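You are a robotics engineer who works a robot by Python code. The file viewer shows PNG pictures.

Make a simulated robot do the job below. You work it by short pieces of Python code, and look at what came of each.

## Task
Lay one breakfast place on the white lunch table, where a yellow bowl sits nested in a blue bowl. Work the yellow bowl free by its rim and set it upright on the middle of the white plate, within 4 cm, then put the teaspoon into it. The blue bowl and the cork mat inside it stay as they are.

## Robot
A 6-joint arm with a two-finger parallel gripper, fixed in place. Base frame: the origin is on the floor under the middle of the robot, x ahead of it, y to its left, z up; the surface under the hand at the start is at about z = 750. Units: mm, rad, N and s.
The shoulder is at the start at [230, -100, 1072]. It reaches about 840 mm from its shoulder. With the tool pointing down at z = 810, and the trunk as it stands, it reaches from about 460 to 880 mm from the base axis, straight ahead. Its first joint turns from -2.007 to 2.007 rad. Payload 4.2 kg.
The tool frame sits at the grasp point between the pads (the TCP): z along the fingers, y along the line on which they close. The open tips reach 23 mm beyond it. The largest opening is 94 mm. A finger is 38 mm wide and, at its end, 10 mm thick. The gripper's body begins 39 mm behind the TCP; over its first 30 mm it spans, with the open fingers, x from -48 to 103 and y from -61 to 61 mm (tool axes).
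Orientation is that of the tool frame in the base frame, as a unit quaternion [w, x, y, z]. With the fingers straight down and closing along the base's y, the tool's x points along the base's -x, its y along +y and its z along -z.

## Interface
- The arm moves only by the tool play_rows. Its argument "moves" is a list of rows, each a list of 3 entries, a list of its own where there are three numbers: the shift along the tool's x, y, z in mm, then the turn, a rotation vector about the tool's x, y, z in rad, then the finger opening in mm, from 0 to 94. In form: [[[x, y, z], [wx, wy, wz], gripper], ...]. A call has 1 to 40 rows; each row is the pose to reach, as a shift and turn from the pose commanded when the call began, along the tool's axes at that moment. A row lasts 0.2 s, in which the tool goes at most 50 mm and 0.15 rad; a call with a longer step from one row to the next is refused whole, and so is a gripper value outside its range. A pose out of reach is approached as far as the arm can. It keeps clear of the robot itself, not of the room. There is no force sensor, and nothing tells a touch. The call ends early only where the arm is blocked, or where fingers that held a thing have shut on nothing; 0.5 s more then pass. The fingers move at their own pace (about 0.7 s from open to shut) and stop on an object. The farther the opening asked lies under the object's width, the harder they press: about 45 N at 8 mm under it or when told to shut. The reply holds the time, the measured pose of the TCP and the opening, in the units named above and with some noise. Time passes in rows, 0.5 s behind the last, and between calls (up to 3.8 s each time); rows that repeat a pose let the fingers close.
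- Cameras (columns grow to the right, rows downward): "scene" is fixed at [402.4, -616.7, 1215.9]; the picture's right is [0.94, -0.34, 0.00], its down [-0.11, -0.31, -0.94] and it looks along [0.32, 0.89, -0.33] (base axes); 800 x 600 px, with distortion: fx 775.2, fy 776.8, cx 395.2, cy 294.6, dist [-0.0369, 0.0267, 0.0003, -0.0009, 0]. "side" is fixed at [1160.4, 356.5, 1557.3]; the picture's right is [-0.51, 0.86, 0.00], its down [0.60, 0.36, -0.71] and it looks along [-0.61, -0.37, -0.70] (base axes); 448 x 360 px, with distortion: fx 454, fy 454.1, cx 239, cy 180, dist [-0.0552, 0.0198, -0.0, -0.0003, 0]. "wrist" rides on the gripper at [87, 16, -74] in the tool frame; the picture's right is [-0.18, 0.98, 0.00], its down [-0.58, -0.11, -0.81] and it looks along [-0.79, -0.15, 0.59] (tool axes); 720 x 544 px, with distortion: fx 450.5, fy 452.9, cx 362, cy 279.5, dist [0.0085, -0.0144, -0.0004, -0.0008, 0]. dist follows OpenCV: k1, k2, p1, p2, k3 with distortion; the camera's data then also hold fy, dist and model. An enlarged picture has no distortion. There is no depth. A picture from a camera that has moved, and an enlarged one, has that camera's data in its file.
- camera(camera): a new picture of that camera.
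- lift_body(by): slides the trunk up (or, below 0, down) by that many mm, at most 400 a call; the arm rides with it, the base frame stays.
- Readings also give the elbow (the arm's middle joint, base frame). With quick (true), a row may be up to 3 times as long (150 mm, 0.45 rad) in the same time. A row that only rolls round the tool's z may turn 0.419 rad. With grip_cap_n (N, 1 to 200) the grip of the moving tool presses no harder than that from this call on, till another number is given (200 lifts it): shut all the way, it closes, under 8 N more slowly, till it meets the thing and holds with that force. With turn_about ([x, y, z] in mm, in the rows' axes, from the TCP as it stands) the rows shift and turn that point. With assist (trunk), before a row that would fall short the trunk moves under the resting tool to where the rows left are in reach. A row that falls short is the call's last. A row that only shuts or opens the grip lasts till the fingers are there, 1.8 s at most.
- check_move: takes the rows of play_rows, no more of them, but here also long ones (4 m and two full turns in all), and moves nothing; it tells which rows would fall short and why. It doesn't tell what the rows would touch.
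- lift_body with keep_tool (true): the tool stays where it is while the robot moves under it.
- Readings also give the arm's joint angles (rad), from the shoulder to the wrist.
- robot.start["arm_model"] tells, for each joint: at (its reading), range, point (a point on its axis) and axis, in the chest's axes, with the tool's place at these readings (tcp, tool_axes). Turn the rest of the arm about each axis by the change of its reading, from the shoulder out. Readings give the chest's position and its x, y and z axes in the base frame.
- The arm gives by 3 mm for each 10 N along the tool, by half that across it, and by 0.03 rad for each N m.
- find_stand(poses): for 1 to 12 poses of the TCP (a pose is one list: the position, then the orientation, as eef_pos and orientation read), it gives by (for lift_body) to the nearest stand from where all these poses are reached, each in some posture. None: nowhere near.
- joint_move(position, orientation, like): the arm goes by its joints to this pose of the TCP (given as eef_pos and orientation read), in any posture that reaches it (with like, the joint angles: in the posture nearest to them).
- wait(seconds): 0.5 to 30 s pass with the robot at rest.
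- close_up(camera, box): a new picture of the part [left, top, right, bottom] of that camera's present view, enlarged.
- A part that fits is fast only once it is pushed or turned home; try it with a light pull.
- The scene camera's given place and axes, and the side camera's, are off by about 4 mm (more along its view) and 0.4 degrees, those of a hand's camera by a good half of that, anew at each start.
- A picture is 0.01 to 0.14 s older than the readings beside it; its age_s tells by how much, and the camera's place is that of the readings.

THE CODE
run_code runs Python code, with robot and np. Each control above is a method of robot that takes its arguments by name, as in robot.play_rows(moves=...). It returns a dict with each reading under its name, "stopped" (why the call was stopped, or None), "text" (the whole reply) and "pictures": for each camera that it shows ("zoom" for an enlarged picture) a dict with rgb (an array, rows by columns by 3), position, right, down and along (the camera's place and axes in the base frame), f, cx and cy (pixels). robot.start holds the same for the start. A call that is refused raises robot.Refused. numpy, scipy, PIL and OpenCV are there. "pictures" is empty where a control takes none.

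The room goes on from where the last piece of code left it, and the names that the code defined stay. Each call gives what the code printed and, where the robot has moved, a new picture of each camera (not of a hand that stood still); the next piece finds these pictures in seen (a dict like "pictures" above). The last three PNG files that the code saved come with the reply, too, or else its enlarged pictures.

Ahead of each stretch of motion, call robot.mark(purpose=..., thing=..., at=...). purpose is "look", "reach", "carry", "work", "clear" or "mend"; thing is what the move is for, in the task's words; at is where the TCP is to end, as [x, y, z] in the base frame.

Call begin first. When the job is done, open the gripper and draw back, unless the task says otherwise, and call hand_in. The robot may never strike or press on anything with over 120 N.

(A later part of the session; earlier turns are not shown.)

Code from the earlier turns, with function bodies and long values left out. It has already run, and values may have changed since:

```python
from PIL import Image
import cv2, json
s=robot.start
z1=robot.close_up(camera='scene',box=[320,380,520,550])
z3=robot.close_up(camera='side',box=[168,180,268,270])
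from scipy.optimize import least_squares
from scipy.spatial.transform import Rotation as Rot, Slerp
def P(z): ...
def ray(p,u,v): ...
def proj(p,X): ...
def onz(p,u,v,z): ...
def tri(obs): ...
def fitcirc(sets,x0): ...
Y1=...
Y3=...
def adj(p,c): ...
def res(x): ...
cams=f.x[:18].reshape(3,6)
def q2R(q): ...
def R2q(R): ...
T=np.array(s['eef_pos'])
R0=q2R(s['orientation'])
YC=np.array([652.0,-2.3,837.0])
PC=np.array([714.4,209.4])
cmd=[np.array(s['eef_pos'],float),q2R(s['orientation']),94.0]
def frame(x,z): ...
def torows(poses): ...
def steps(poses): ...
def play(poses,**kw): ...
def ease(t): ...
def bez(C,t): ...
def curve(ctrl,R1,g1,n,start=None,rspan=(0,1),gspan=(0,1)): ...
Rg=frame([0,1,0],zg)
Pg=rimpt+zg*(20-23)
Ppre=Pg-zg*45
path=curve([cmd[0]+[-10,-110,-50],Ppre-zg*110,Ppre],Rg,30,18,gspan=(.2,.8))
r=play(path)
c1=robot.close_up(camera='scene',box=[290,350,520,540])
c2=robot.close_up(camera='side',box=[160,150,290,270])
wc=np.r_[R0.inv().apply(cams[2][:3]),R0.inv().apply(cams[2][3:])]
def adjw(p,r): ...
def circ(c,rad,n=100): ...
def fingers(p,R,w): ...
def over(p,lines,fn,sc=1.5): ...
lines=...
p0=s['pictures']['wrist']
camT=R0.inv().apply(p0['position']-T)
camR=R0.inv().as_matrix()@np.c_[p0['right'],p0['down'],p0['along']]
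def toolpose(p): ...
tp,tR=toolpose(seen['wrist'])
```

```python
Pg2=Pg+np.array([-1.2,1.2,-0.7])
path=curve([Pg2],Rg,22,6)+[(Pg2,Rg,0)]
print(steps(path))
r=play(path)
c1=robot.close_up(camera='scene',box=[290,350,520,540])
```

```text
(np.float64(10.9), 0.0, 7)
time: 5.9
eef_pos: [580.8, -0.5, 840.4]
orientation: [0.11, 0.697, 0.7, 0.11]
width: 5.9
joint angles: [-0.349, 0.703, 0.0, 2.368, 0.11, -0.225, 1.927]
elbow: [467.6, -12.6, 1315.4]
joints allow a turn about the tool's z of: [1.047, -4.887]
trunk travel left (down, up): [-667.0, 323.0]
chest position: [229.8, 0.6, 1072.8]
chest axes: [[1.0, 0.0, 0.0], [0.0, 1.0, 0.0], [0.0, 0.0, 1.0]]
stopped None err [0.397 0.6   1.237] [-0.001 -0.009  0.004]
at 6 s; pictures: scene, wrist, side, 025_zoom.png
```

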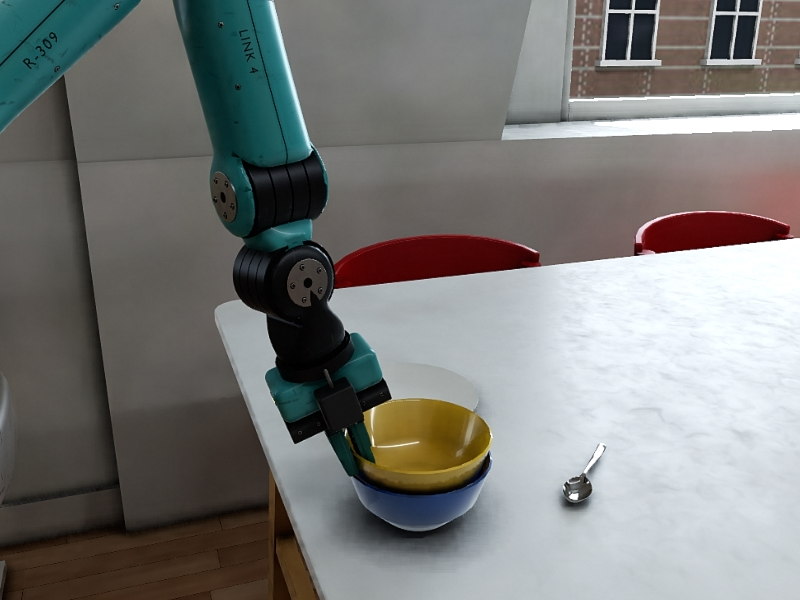

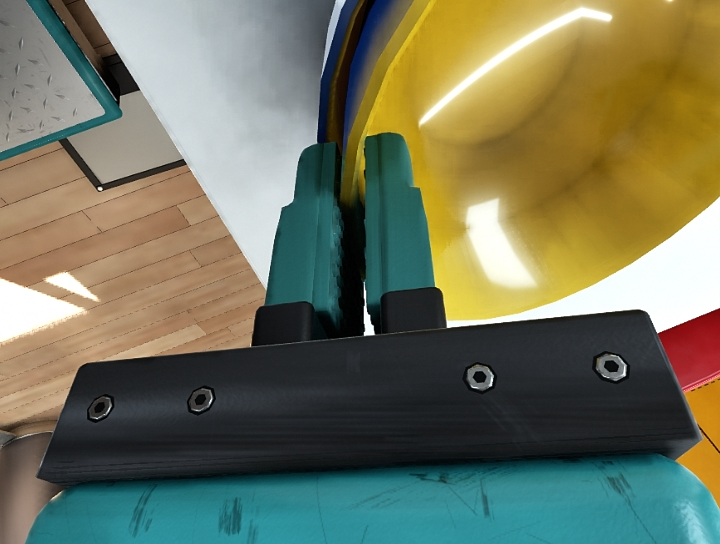

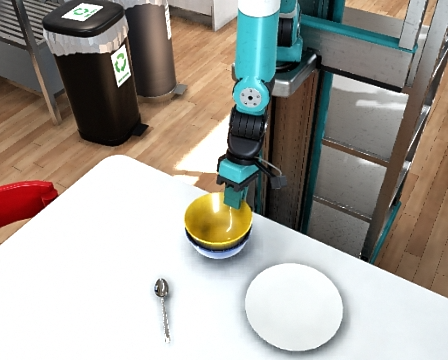

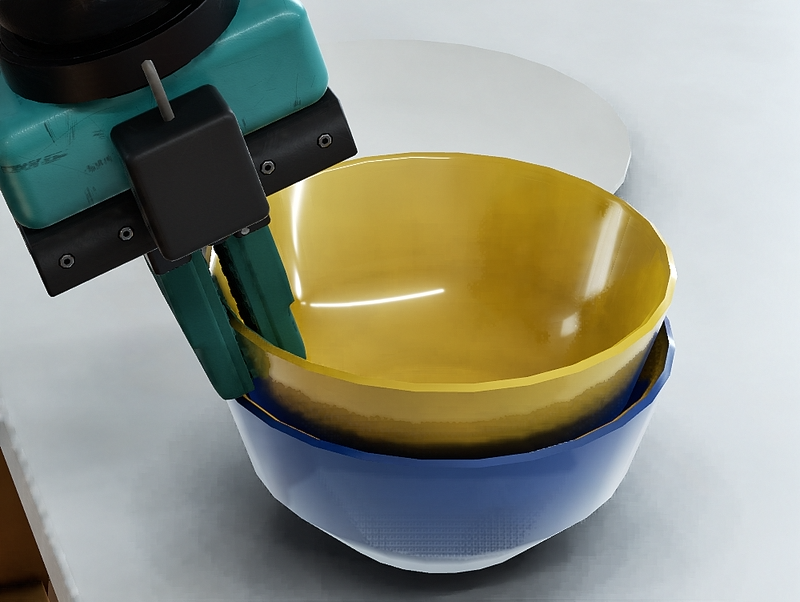

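```python
robot.mark(purpose='work',thing='yellow bowl',at=[float(v) for v in Pg2+[0,0,20]])
path=curve([Pg2+[0,0,20]],Rg,0,6)
r=play(path)
c1=robot.close_up(camera='scene',box=[290,350,520,540])
c2=robot.close_up(camera='side',box=[160,150,290,270])
```

```text
time: 7.4
eef_pos: [579.5, -1.2, 859.4]
orientation: [0.106, 0.698, 0.7, 0.107]
width: 10.9
joint angles: [-0.347, 0.637, 0.0, 2.377, 0.103, -0.157, 1.918]
elbow: [453.3, -18.9, 1331.7]
joints allow a turn about the tool's z of: [1.047, -4.887]
trunk travel left (down, up): [-667.0, 323.0]
chest position: [229.8, 0.6, 1072.8]
chest axes: [[1.0, 0.0, 0.0], [0.0, 1.0, 0.0], [0.0, 0.0, 1.0]]
stopped None err [-0.903 -0.1    0.237] [0.001 0.001 0.003]
at 8 s; pictures: scene, wrist, side, 028_zoom.png, 029_zoom.png
```

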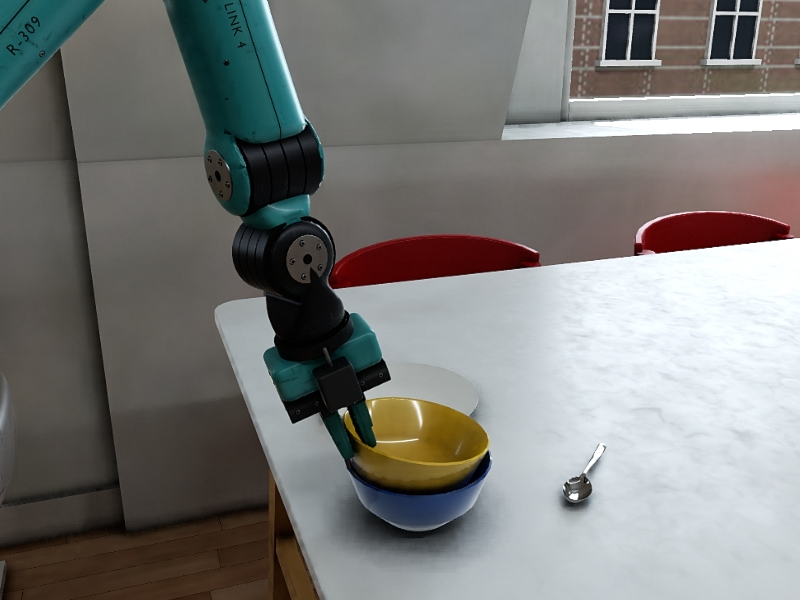

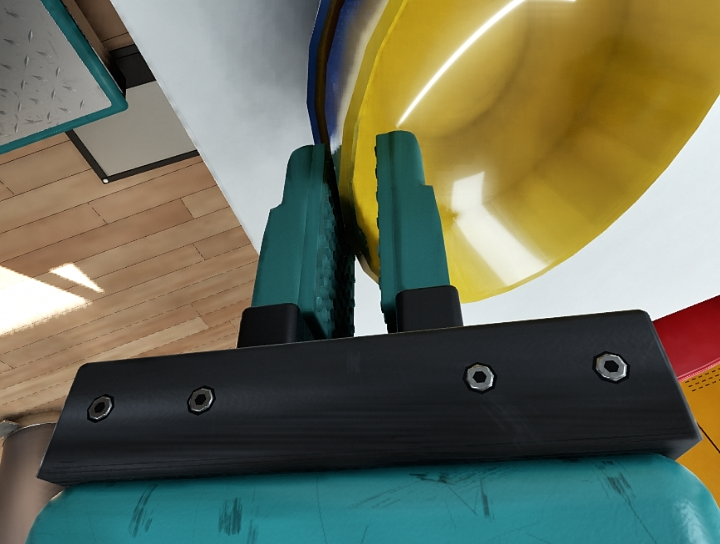

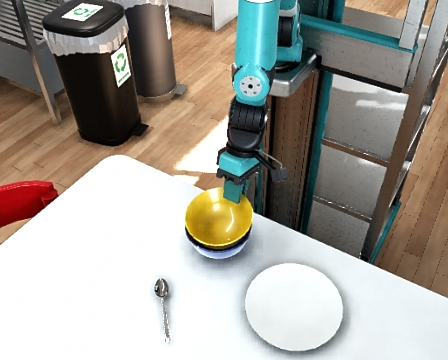

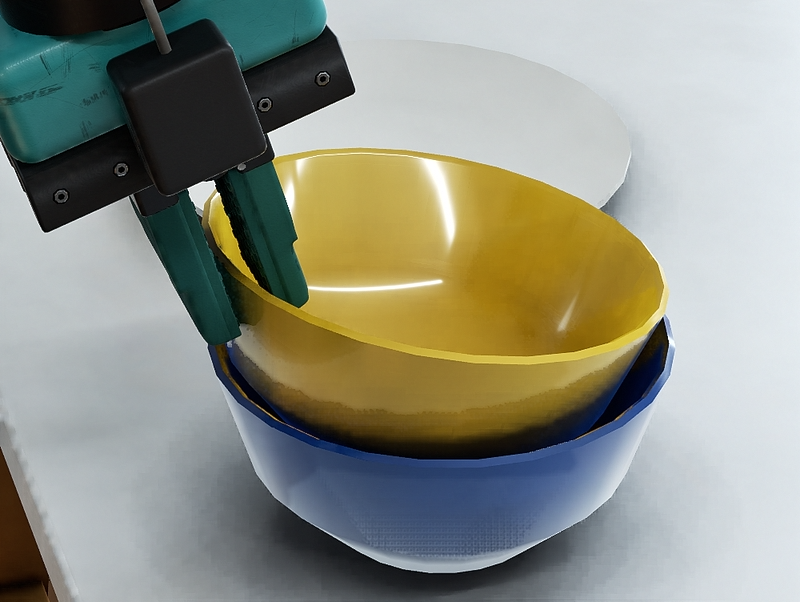

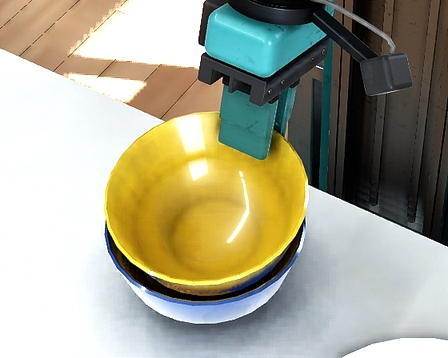

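```python
print([g for _,_,g in path],cmd[2])
w1=robot.close_up(camera='wrist',box=[240,80,480,340])
c3=robot.close_up(camera='scene',box=[305,385,425,490])
Yt=[(203,212),(214,187),(275,156),(320,149),(362,148),(410,151),(460,157),(510,169),(556,185),(598,207),(633,233),(657,261),(668,290),(664,316),(644,340),(607,356),(556,363),(497,363),(433,357),(370,345),(313,327),(264,303),(230,273),(209,241)]
q=adj(P(c1),cams[0]);q2=adj(P(c2),cams[1])
Yt2=[(105,204),(110,175),(125,150),(149,129),(180,116),(212,111),(301,160),(308,188),(305,216),(292,243),(268,266),(237,281),(203,286),(168,283),(138,268),(116,247),(107,226)]
def fit3(sets,x0,rad=72.2):
    def rs(x):
        n=Rot.from_rotvec([x[3],x[4],0]).apply([0,0,1]);out=[]
        for p,pts in sets:
            for u,v in pts:
                o,d=ray(p,u,v);X=o+d*((x[:3]-o)@n)/(d@n);out.append(np.linalg.norm(X-x[:3])-rad)
        return out
    f=least_squares(rs,x0,x_scale=[1,1,1,.01,.01],loss='soft_l1');return f.x[:3],np.degrees(f.x[3:]),np.std(f.fun)
print(fit3([(q,Yt),(q2,Yt2)],[650,0,845,0,.1]))
```

```text
[0.0, 0.0, 0.0, 0.0, 0.0, 0.0] 0.0
(array([649.885,  -1.625, 841.433]), array([-0.712,  9.226]), np.float64(0.6987283584068703))
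at 8 s; pictures: 031_zoom.png, 032_zoom.png
```

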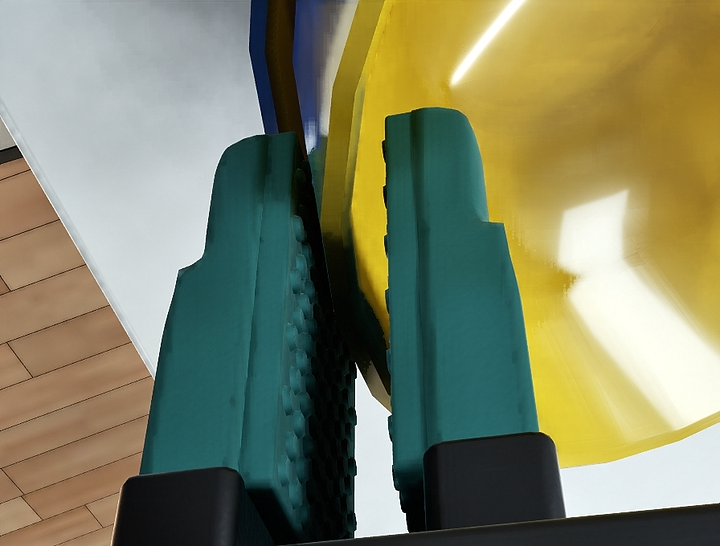

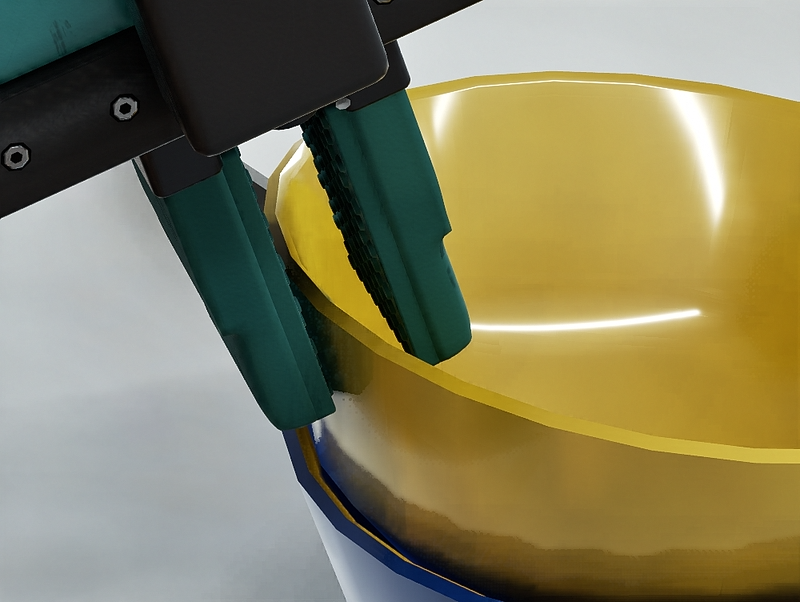

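```python
robot.mark(purpose='mend',thing='yellow bowl',at=[float(v) for v in cmd[0]])
r=play([(cmd[0],Rg,0)],grip_cap_n=70)
c1=robot.close_up(camera='scene',box=[290,350,520,540])
w1=robot.close_up(camera='wrist',box=[240,80,480,340])
```

```text
time: 9.0
eef_pos: [580.0, -0.7, 859.2]
orientation: [0.104, 0.699, 0.7, 0.105]
width: 5.4
joint angles: [-0.347, 0.637, 0.0, 2.372, 0.101, -0.147, 1.918]
elbow: [453.3, -18.9, 1331.7]
joints allow a turn about the tool's z of: [1.047, -4.887]
trunk travel left (down, up): [-667.0, 323.0]
chest position: [229.9, 0.6, 1072.7]
chest axes: [[1.0, 0.0, -0.0001], [0.0, 1.0, 0.0], [0.0001, 0.0, 1.0]]
stopped None err [-0.403  0.4    0.037] [0.001 0.007 0.002]
at 9 s; pictures: scene, wrist, side, 034_zoom.png, 035_zoom.png
```

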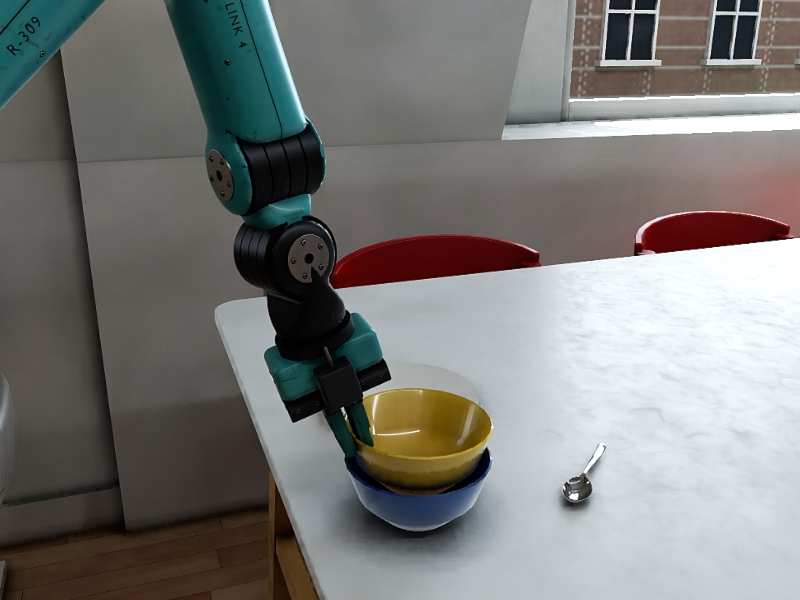

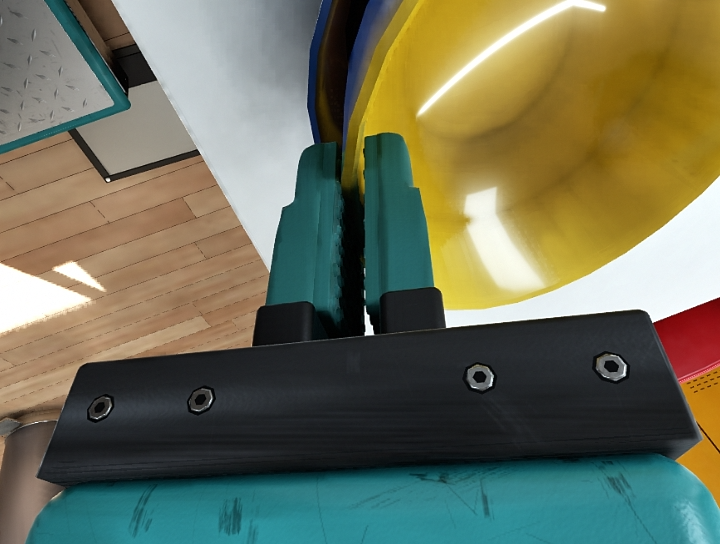

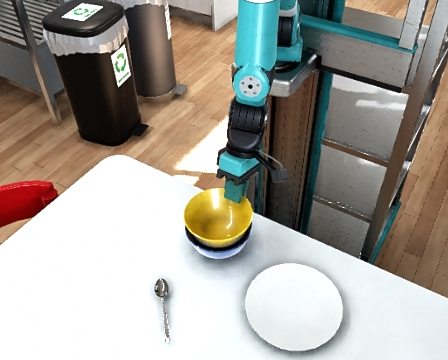

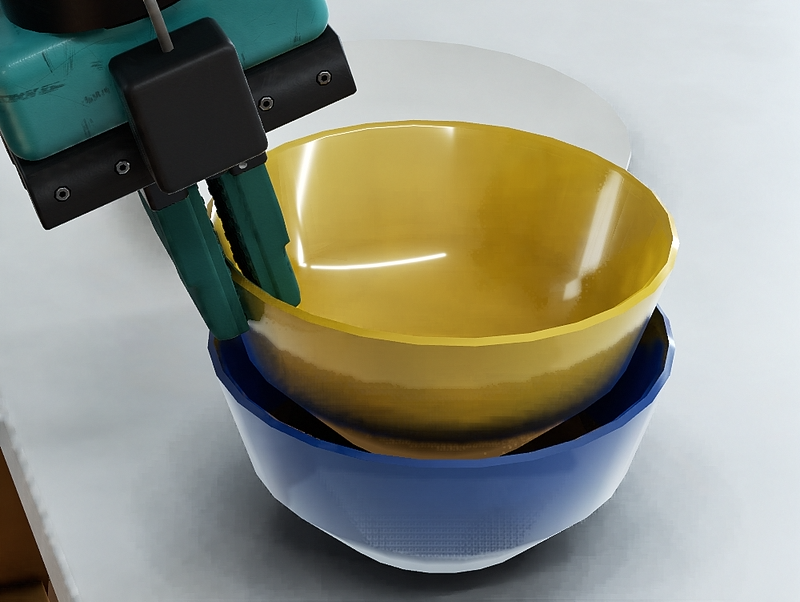

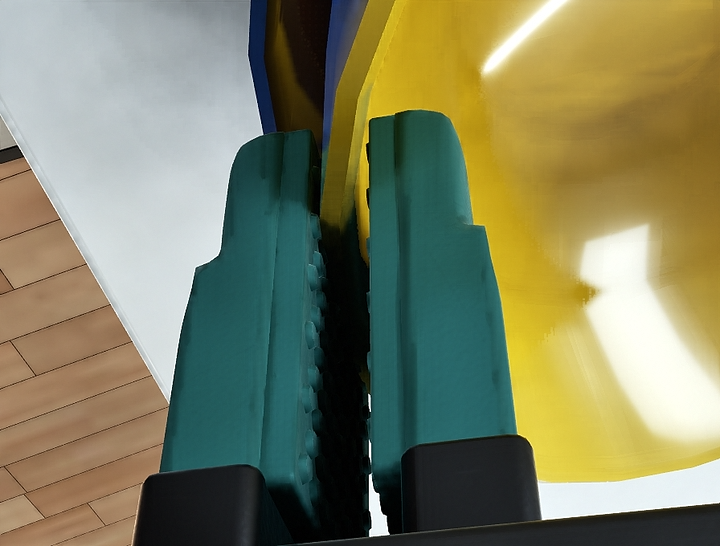

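```python
robot.mark(purpose='work',thing='yellow bowl',at=[float(v) for v in Pg2+[0,0,42]])
path=curve([Pg2+[0,0,42]],Rg,0,6)
r=play(path)
c1=robot.close_up(camera='scene',box=[290,350,520,540])
c2=robot.close_up(camera='side',box=[160,150,290,270])
```

```text
time: 10.9
eef_pos: [579.8, 0.7, 882.5]
orientation: [0.107, 0.699, 0.7, 0.105]
width: 5.4
joint angles: [-0.351, 0.565, 0.0, 2.382, 0.105, -0.087, 1.915]
elbow: [437.2, -22.9, 1345.7]
joints allow a turn about the tool's z of: [1.047, -4.887]
trunk travel left (down, up): [-667.0, 323.0]
chest position: [229.9, 0.6, 1072.7]
chest axes: [[1.0, 0.0, -0.0001], [0.0, 1.0, 0.0], [0.0001, 0.0, 1.0]]
stopped None err [-0.603  1.8    1.337] [-0.003  0.003  0.001]
at 11 s; pictures: scene, wrist, side, 038_zoom.png, 039_zoom.png
```

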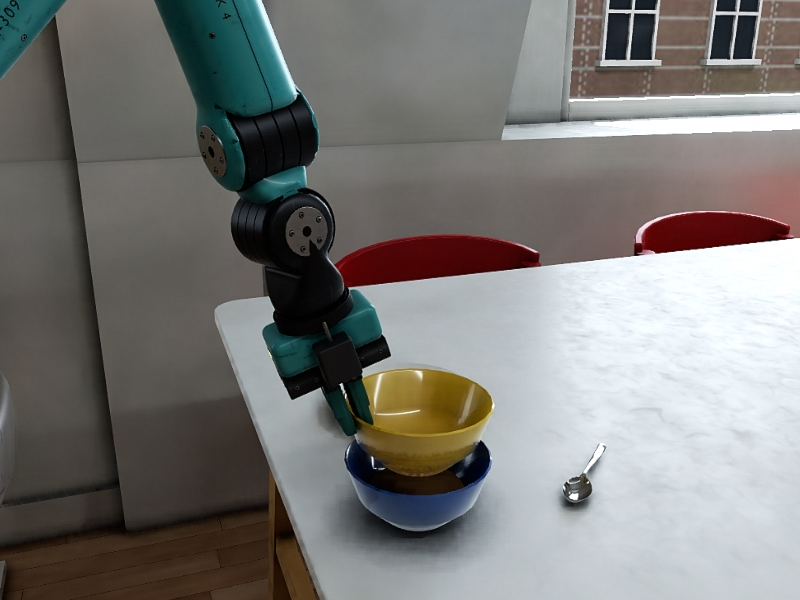

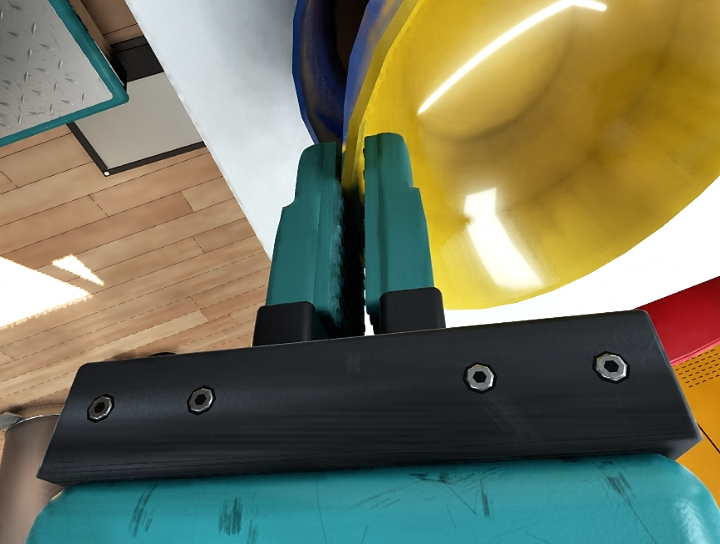

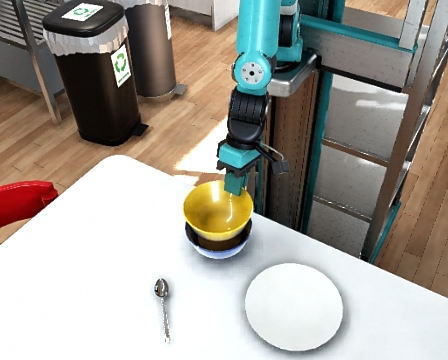

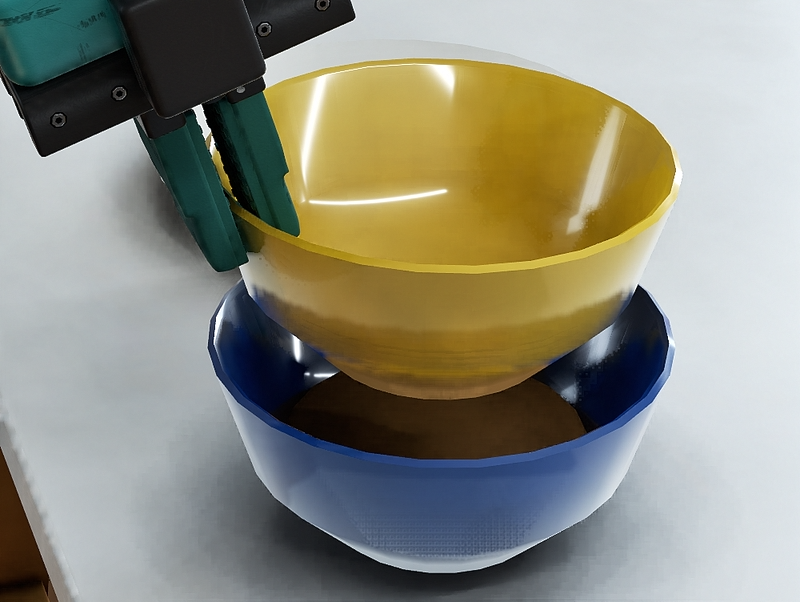

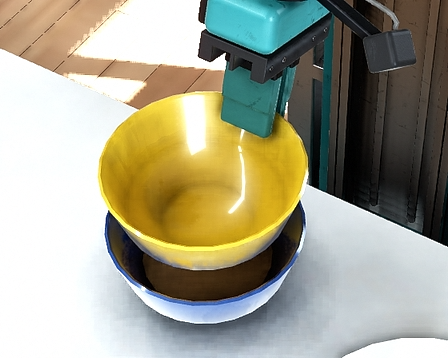

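```python
q=adj(P(c1),cams[0]);q2=adj(P(c2),cams[1])
Yh=[(272,87),(320,70),(368,61),(416,58),(464,59),(513,66),(560,77),(603,94),(640,114),(666,139),(680,165),(682,190),(668,215),(639,239),(594,259),(537,270),(473,274),(407,271),(343,260),(288,243),(245,221)]
Yh2=[(98,176),(104,149),(121,124),(147,105),(180,94),(214,91),(284,119),(302,143),(308,170),(303,198),(285,223),(257,241),(221,250),(183,248),(147,237),(118,218),(103,197)]
cH,tilt,sd=fit3([(q,Yh),(q2,Yh2)],[650,0,875,0,0]);print(cH,tilt,sd)
print('orig',fit3([(adj(P(z1),cams[0]),Y1),(adj(P(z3),cams[1]),Y3)],[650,0,837,0,0]))
c3=robot.close_up(camera='scene',box=[355,420,485,500])
c4=robot.close_up(camera='scene',box=[355,480,485,560])
```

```text
[651.226  -1.308 871.697] [-0.382  1.413] 0.9520883770391162
orig (array([652.004,  -2.123, 837.001]), array([ 0.005, -0.153]), np.float64(0.511780089446023))
at 11 s; pictures: 041_zoom.png, 042_zoom.png
```

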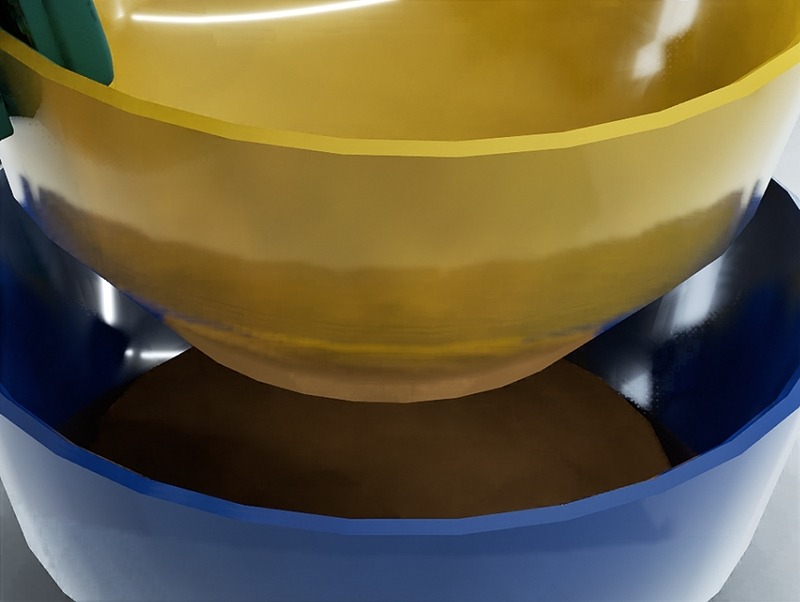

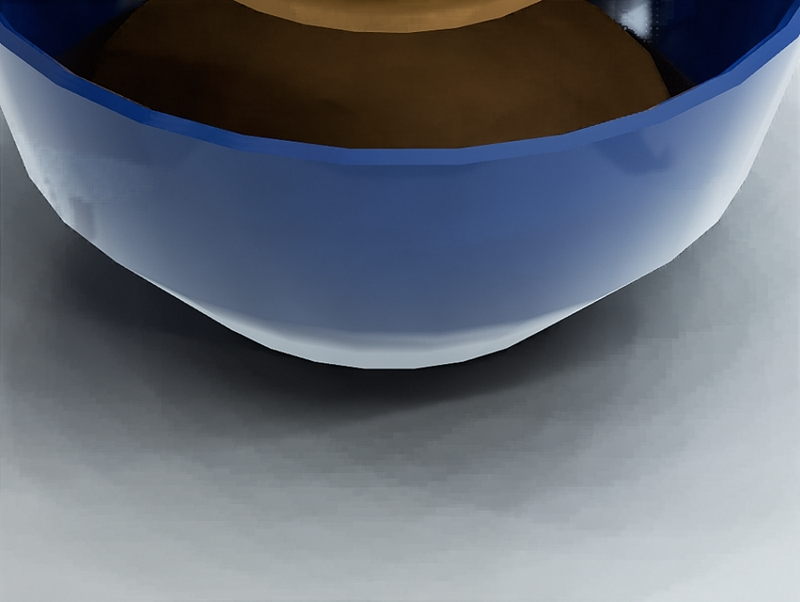

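```python
from scipy.ndimage import map_coordinates
def ring(c,tl,rad=72.2,n=72):
    th=np.linspace(0,2*np.pi,n,endpoint=False);R=Rot.from_rotvec(np.radians([tl[0],tl[1],0]))
    return np.array(c)+R.apply(np.c_[rad*np.cos(th),rad*np.sin(th),0*th])
def yedge(p,c,tl):
    hsv=cv2.cvtColor(p['rgb'],cv2.COLOR_RGB2HSV)
    m=((hsv[...,0]>15)&(hsv[...,0]<35)&(hsv[...,1]>70)).astype(float)
    bg=((hsv[...,1]<40)&(hsv[...,2]>120)).astype(float)
    out=[];rr=np.arange(67,78,.1)
    PP=np.array([proj(p,ring(c,tl,a)) for a in rr])
    for j in range(PP.shape[1]):
        L=PP[:,j]
        if L.min()<1 or L[:,0].max()>m.shape[1]-2 or L[:,1].max()>m.shape[0]-2: continue
        v=map_coordinates(m,[L[:,1],L[:,0]],order=1);b=map_coordinates(bg,[L[:,1],L[:,0]],order=1)
        if v[:10].mean()>.9 and b[-15:].mean()>.9:
            k=np.where(v>.5)[0].max()
            if b[k:k+10].max()>.5: out.append(tuple(L[k]))
    return out
qw=adjw(seen['wrist'],r)
sets=[(p,yedge(p,cH,tilt)) for p in(q,q2,qw)];print([len(a[1]) for a in sets])
sets+=[(adj(P(c3),cams[0]),[(56,83),(138,117),(236,142),(341,154),(458,156),(569,146),(673,125),(760,91)]),(qw,[(404,0),(378,45),(355,103),(345,147)])]
cH,tilt,sd=fit3(sets,[650,0,875,0,0]);print(cH,tilt,sd)
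rg=ring(cH,tilt);rg=np.r_[rg,rg[:1]]
over(q,[(rg,(255,0,0))],'o1.png',1);over(q2,[(rg,(255,0,0))],'o2.png',2);over(qw,[(rg,(255,0,0))],'o3.png',1)
print(toolpose(seen['wrist'])[0],cmd[0])
```

```text
[27, 18, 1]
[650.302  -2.156 872.54 ] [-0.422  1.472] 0.865602293450692
[581.638  -3.339 883.676] [580.403  -1.1   881.163]
at 11 s; pictures: o1.png, o2.png, o3.png
```

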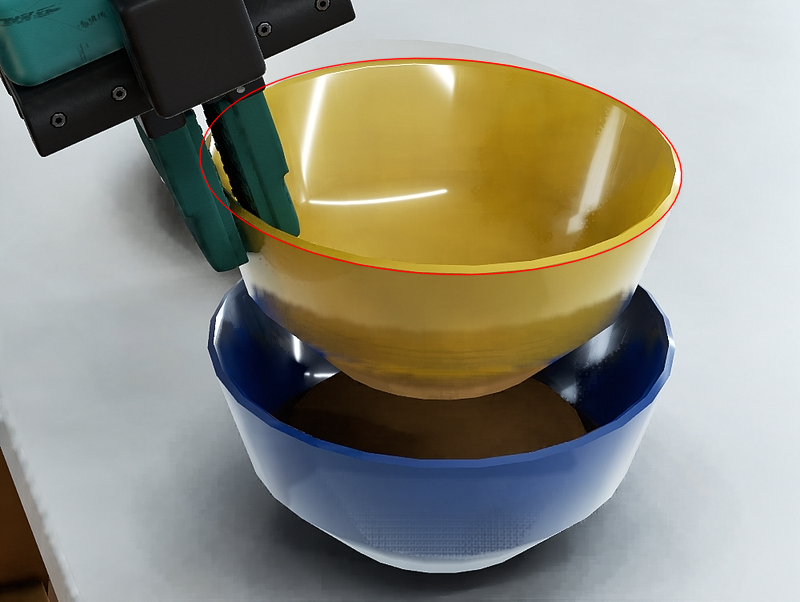

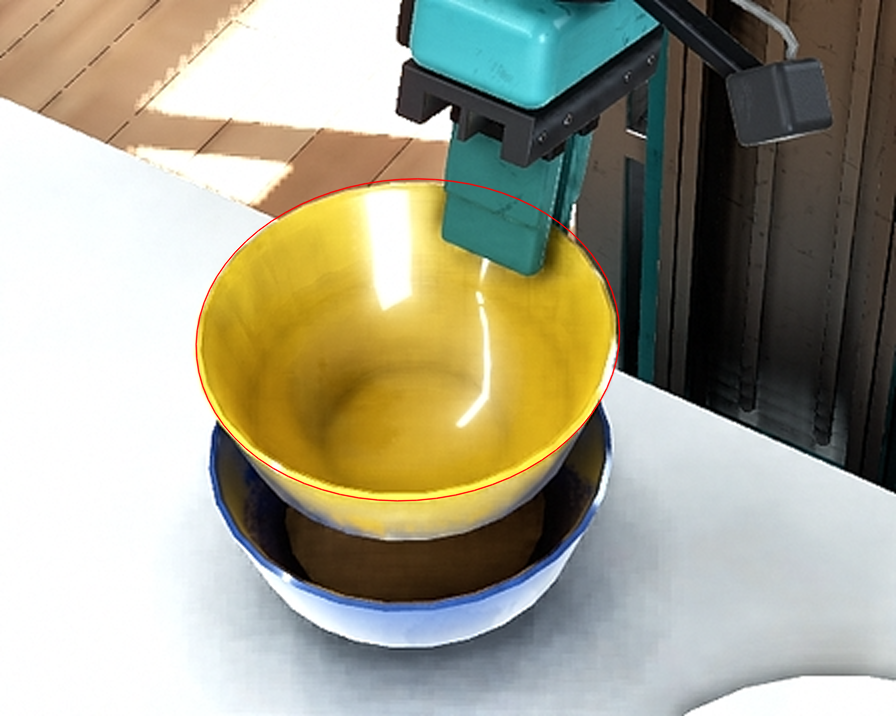

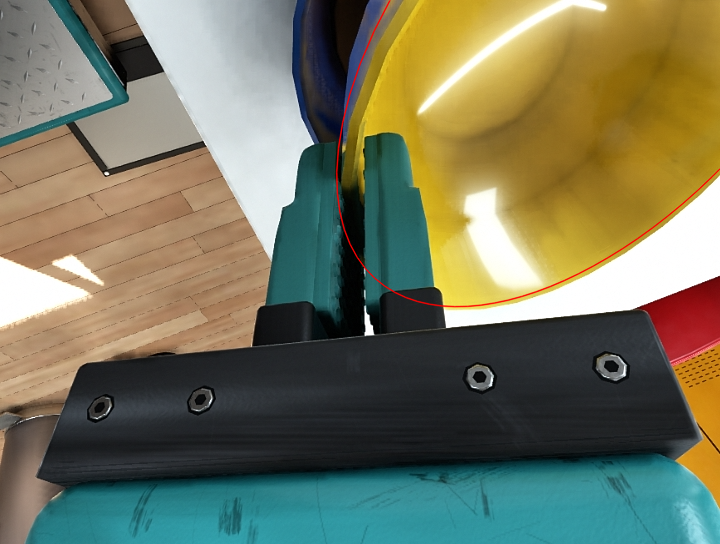

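```python
offT=Rg.inv().apply(np.array([651,-2,873.])-cmd[0])
Rp=Rot.from_rotvec(np.radians([0.3,-1.3,0]))*Rg
def tcp_for(rimz): return np.r_[PC,rimz]-Rp.apply(offT)
Pa=tcp_for(830)
path=curve([cmd[0]+[0,0,60],Pa+[0,0,125],Pa],Rp,0,16)
def prof(d): return np.interp(d,[0,36,63,64],[72.3,61,33,0])
mn=1e9
for p,R,g in path:
    c=p+R.apply(offT);d=c[2]-812;D=np.hypot(c[0]-651.3,c[1]+2.6)
    dd=np.linspace(0,64,65);rr=prof(dd)
    cl=min(np.hypot(max(abs(D-72)-a,0),d-b) for a,b in zip(rr,dd));mn=min(mn,cl)
print('least clearance to blue rim',mn,steps(path))
assert mn>18
robot.mark(purpose='carry',thing='yellow bowl',at=[float(v) for v in tcp_for(816)])
r=play(path)
c1=robot.close_up(camera='scene',box=[300,280,500,430])
c2=robot.close_up(camera='side',box=[230,230,370,358])
```

```text
least clearance to blue rim 27.404471320738907 (np.float64(27.0), 0.002, 16)
time: 14.5
eef_pos: [640.5, 211.1, 837.4]
orientation: [0.116, 0.698, 0.697, 0.12]
width: 5.4
joint angles: [-0.756, 0.897, 0.0, 1.765, 0.229, 0.223, 2.248]
elbow: [448.9, 104.6, 1262.6]
joints allow a turn about the tool's z of: [0.698, -5.236]
trunk travel left (down, up): [-667.0, 323.0]
chest position: [229.7, 0.6, 1072.9]
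chest axes: [[1.0, 0.0001, 0.0001], [-0.0001, 1.0, 0.0], [-0.0001, 0.0, 1.0]]
stopped None err [-3.136  0.839  0.836] [ 0.001 -0.009 -0.001]
at 15 s; pictures: scene, wrist, side, 044_zoom.png, 045_zoom.png
```

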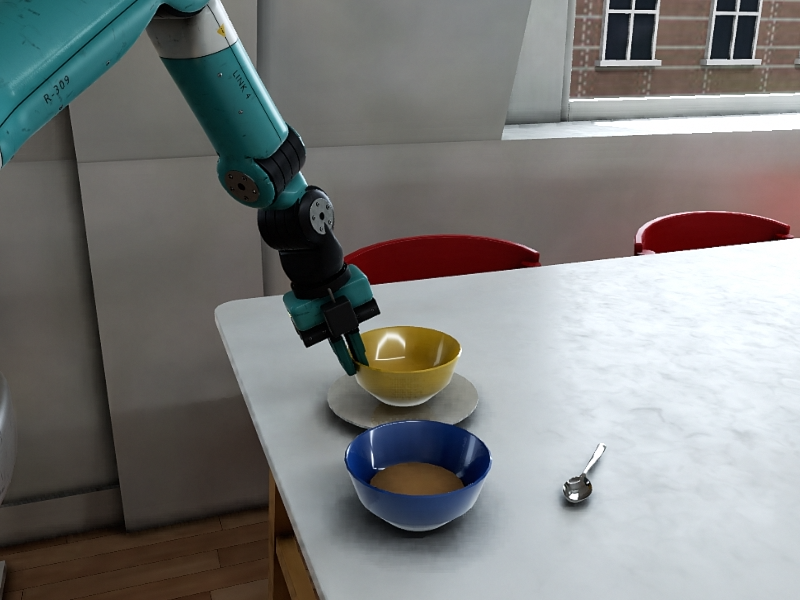

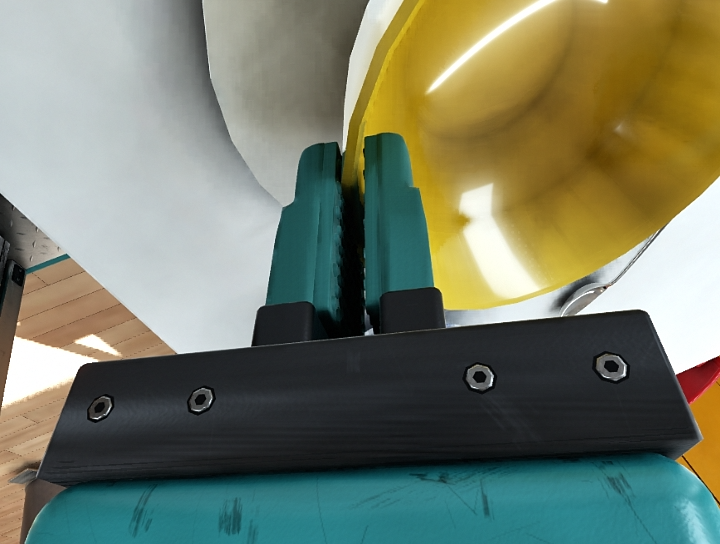

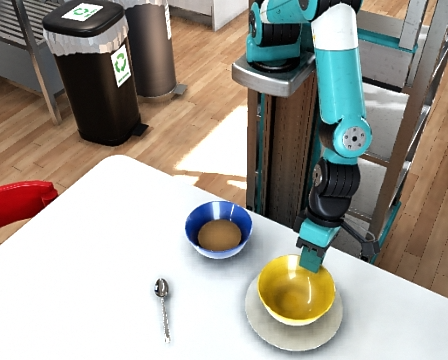

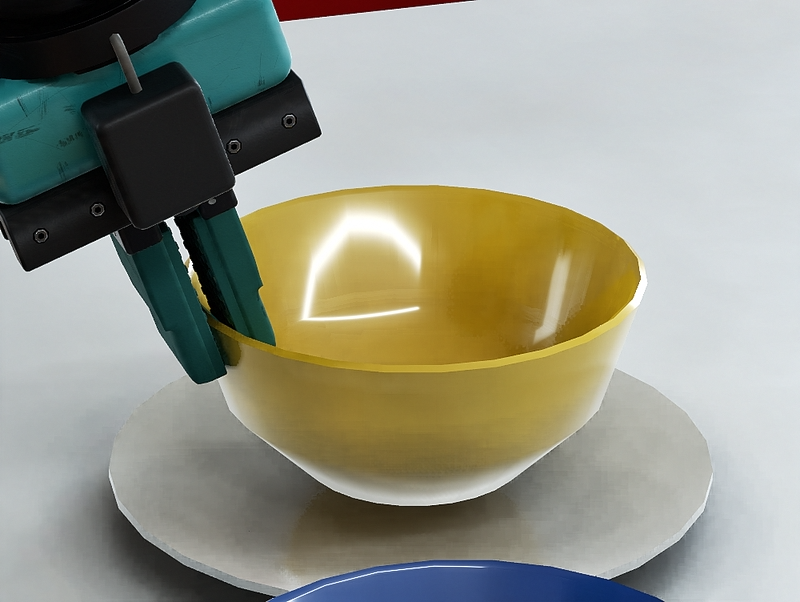

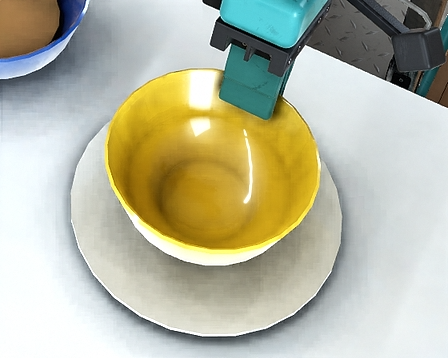

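```python
q=adj(P(c1),cams[0]);q2=adj(P(c2),cams[1]);qw=adjw(seen['wrist'],r)
c0=np.r_[PC,828];t0=[0,0]
for it in range(3):
    sets=[(p,yedge(p,c0,t0)) for p in(q,q2)]
    sets+=[(q,[(262,351),(320,365),(385,372),(447,372),(507,366),(560,353),(604,333),(636,305),(647,281)]),(q2,[(106,152),(110,181),(126,211),(152,235),(186,250),(224,254),(262,248),(294,231),(314,203),(320,172)])]
    c0,t0,sd=fit3(sets,np.r_[c0,0,0]);print([len(a[1]) for a in sets],c0,t0,sd)
print(toolpose(seen['wrist'])[0],(toolpose(seen['wrist'])[1]*cmd[1].inv()).as_rotvec(),cmd[0])
c3=robot.close_up(camera='scene',box=[340,350,473,450])
im=P(c3)['rgb'].astype(float);im=np.clip((im-90)*3,0,255).astype(np.uint8);Image.fromarray(im).save('o1.png')
rg=ring(c0,t0);over(q,[(np.r_[rg,rg[:1]],(255,0,0)),(circ(np.r_[PC,767],95.7),(0,255,0))],'o2.png',1)
```

```text
[14, 40, 9, 10] [713.961 208.908 830.072] [-0.274 -0.678] 0.7690868608205511
[31, 47, 9, 10] [714.056 208.936 830.311] [-0.022 -0.834] 0.807930595614164
[31, 49, 9, 10] [714.038 208.925 830.304] [-0.031 -0.831] 0.7858118895622063
[643.989 209.121 840.377] [-0.002 -0.009 -0.001] [643.636 210.261 836.564]
at 15 s; pictures: o1.png, o2.png
```

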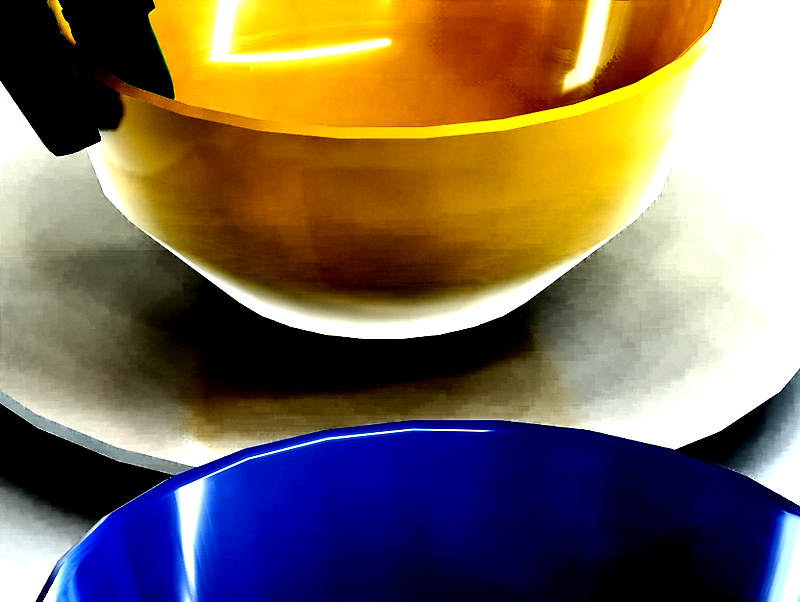

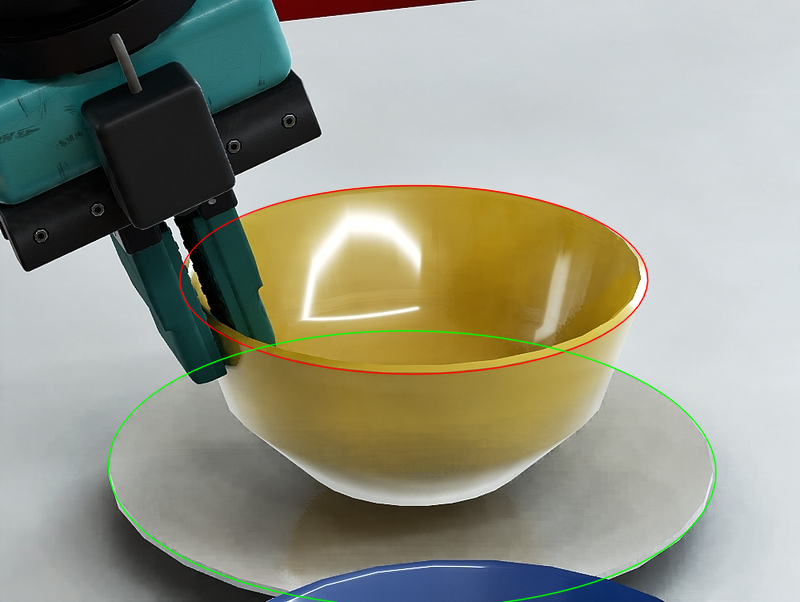

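```python
Rp2=Rot.from_rotvec(np.radians([0,0.5,0]))*Rp
path=curve([cmd[0]+[0.3,0.3,-12.5]],Rp2,0,6)
r=play(path)
c1=robot.close_up(camera='scene',box=[300,280,500,430])
c2=robot.close_up(camera='side',box=[230,230,370,358])
def bowlfit(z0):
    q=adj(P(c1),cams[0]);q2=adj(P(c2),cams[1]);c0=np.r_[PC,z0];t0=[0,0]
    for it in range(4):
        sets=[(p,yedge(p,c0,t0)) for p in(q,q2)]
        c0,t0,sd=fit3(sets,np.r_[c0,0,0],71.6)
    print([len(a[1]) for a in sets],c0,t0,sd);return c0,t0
c0,t0=bowlfit(818)
print(toolpose(seen['wrist'])[0],(toolpose(seen['wrist'])[1]*cmd[1].inv()).as_rotvec(),cmd[0])
```

```text
time: 15.8
eef_pos: [642.4, 211.9, 836.2]
orientation: [0.12, 0.698, 0.695, 0.122]
width: 5.4
joint angles: [-0.761, 0.902, 0.0, 1.763, 0.239, 0.215, 2.253]
elbow: [442.2, 106.3, 1258.6]
joints allow a turn about the tool's z of: [0.698, -5.236]
trunk travel left (down, up): [-667.0, 323.0]
chest position: [227.6, -0.4, 1073.1]
chest axes: [[1.0, 0.0, 0.001], [0.0, 1.0, 0.0003], [-0.001, -0.0003, 1.0]]
stopped None err [-1.536  1.339 12.136] [-0.002 -0.026 -0.004]
[28, 42] [713.281 208.62  830.921] [ 0.463 -2.368] 0.7613440978812471
[643.989 209.121 840.377] [-0.002 -0.017 -0.001] [643.936 210.561 824.064]
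at 16 s; pictures: scene, wrist, side, 049_zoom.png, 050_zoom.png
```

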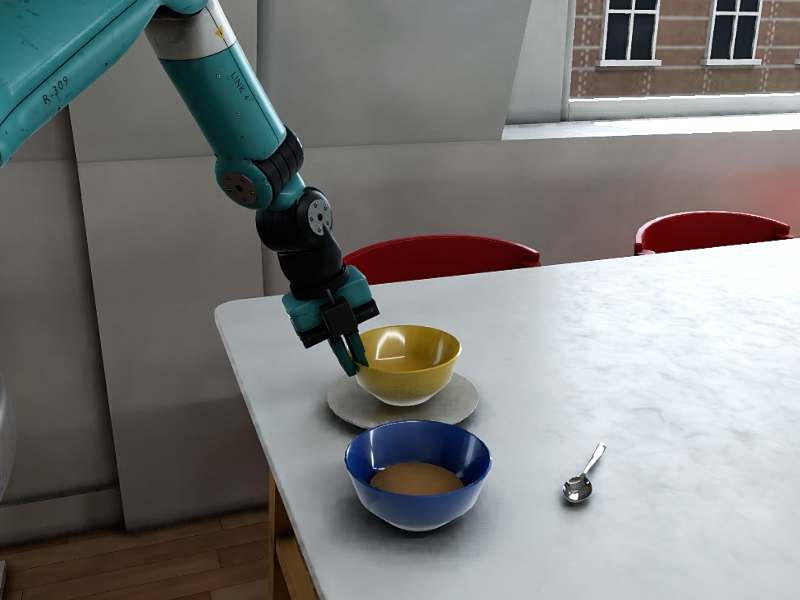

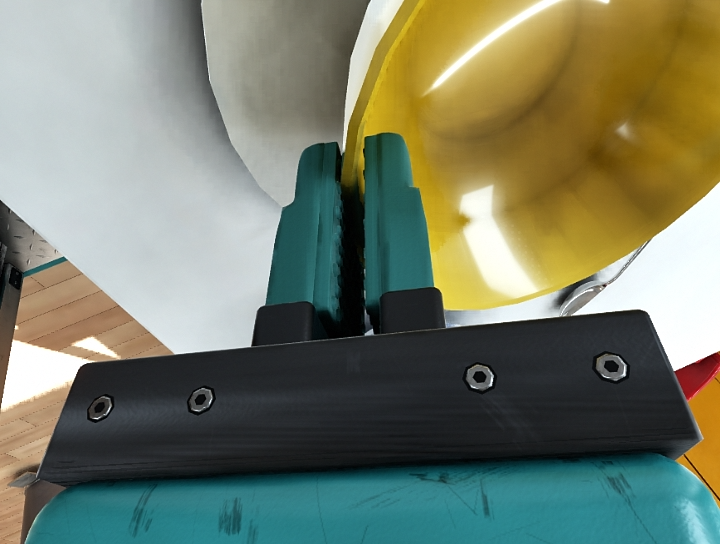

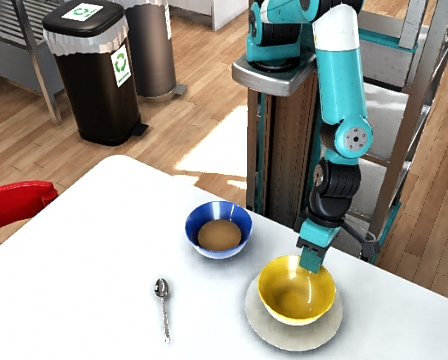

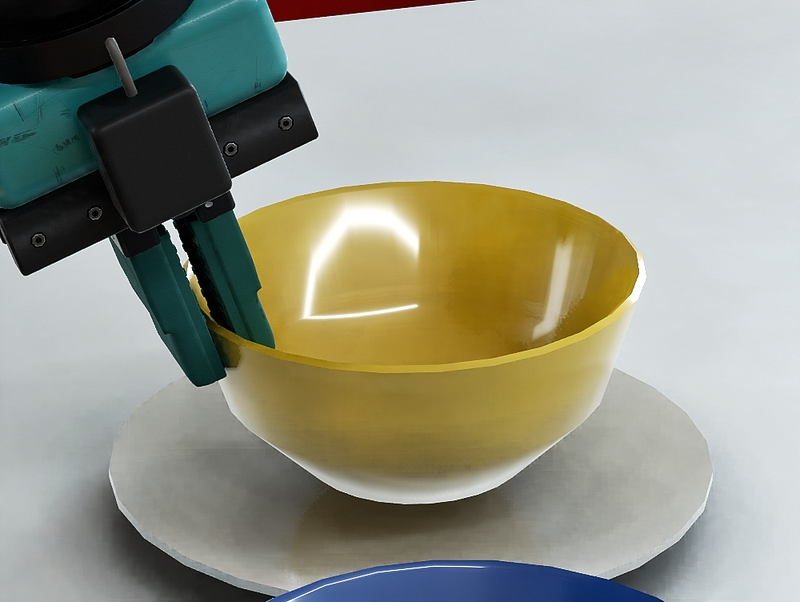

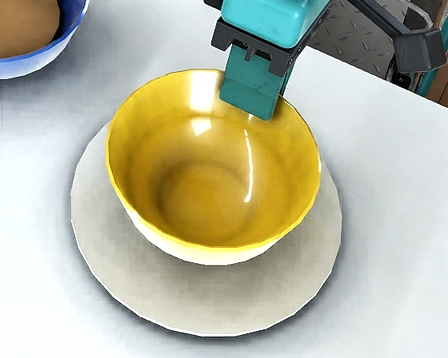

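```python
Prel=np.array([643.0,210.5,837.0])
robot.mark(purpose='clear',thing='yellow bowl',at=[float(v) for v in Prel])
path=curve([Prel],Rp2,0,3)+[(Prel,Rp2,28)]
r=play(path)
c1=robot.close_up(camera='scene',box=[300,280,500,430])
c2=robot.close_up(camera='side',box=[230,230,370,358])
c0,t0=bowlfit(829)
```

```text
time: 16.9
eef_pos: [642.7, 210.7, 837.6]
orientation: [0.109, 0.7, 0.697, 0.11]
width: 27.7
joint angles: [-0.747, 0.899, 0.0, 1.752, 0.216, 0.251, 2.241]
elbow: [448.8, 101.9, 1263.9]
joints allow a turn about the tool's z of: [0.698, -5.236]
trunk travel left (down, up): [-667.0, 323.0]
chest position: [231.2, -0.6, 1071.7]
chest axes: [[1.0, 0.0, -0.0001], [0.0, 1.0, 0.0], [0.0001, 0.0, 1.0]]
stopped None err [-0.3  0.2  0.6] [-0.003  0.007 -0.004]
[36, 41] [714.895 208.547 830.272] [ 0.255 -0.305] 0.7350997344816926
at 17 s; pictures: scene, wrist, side, 053_zoom.png, 054_zoom.png
```

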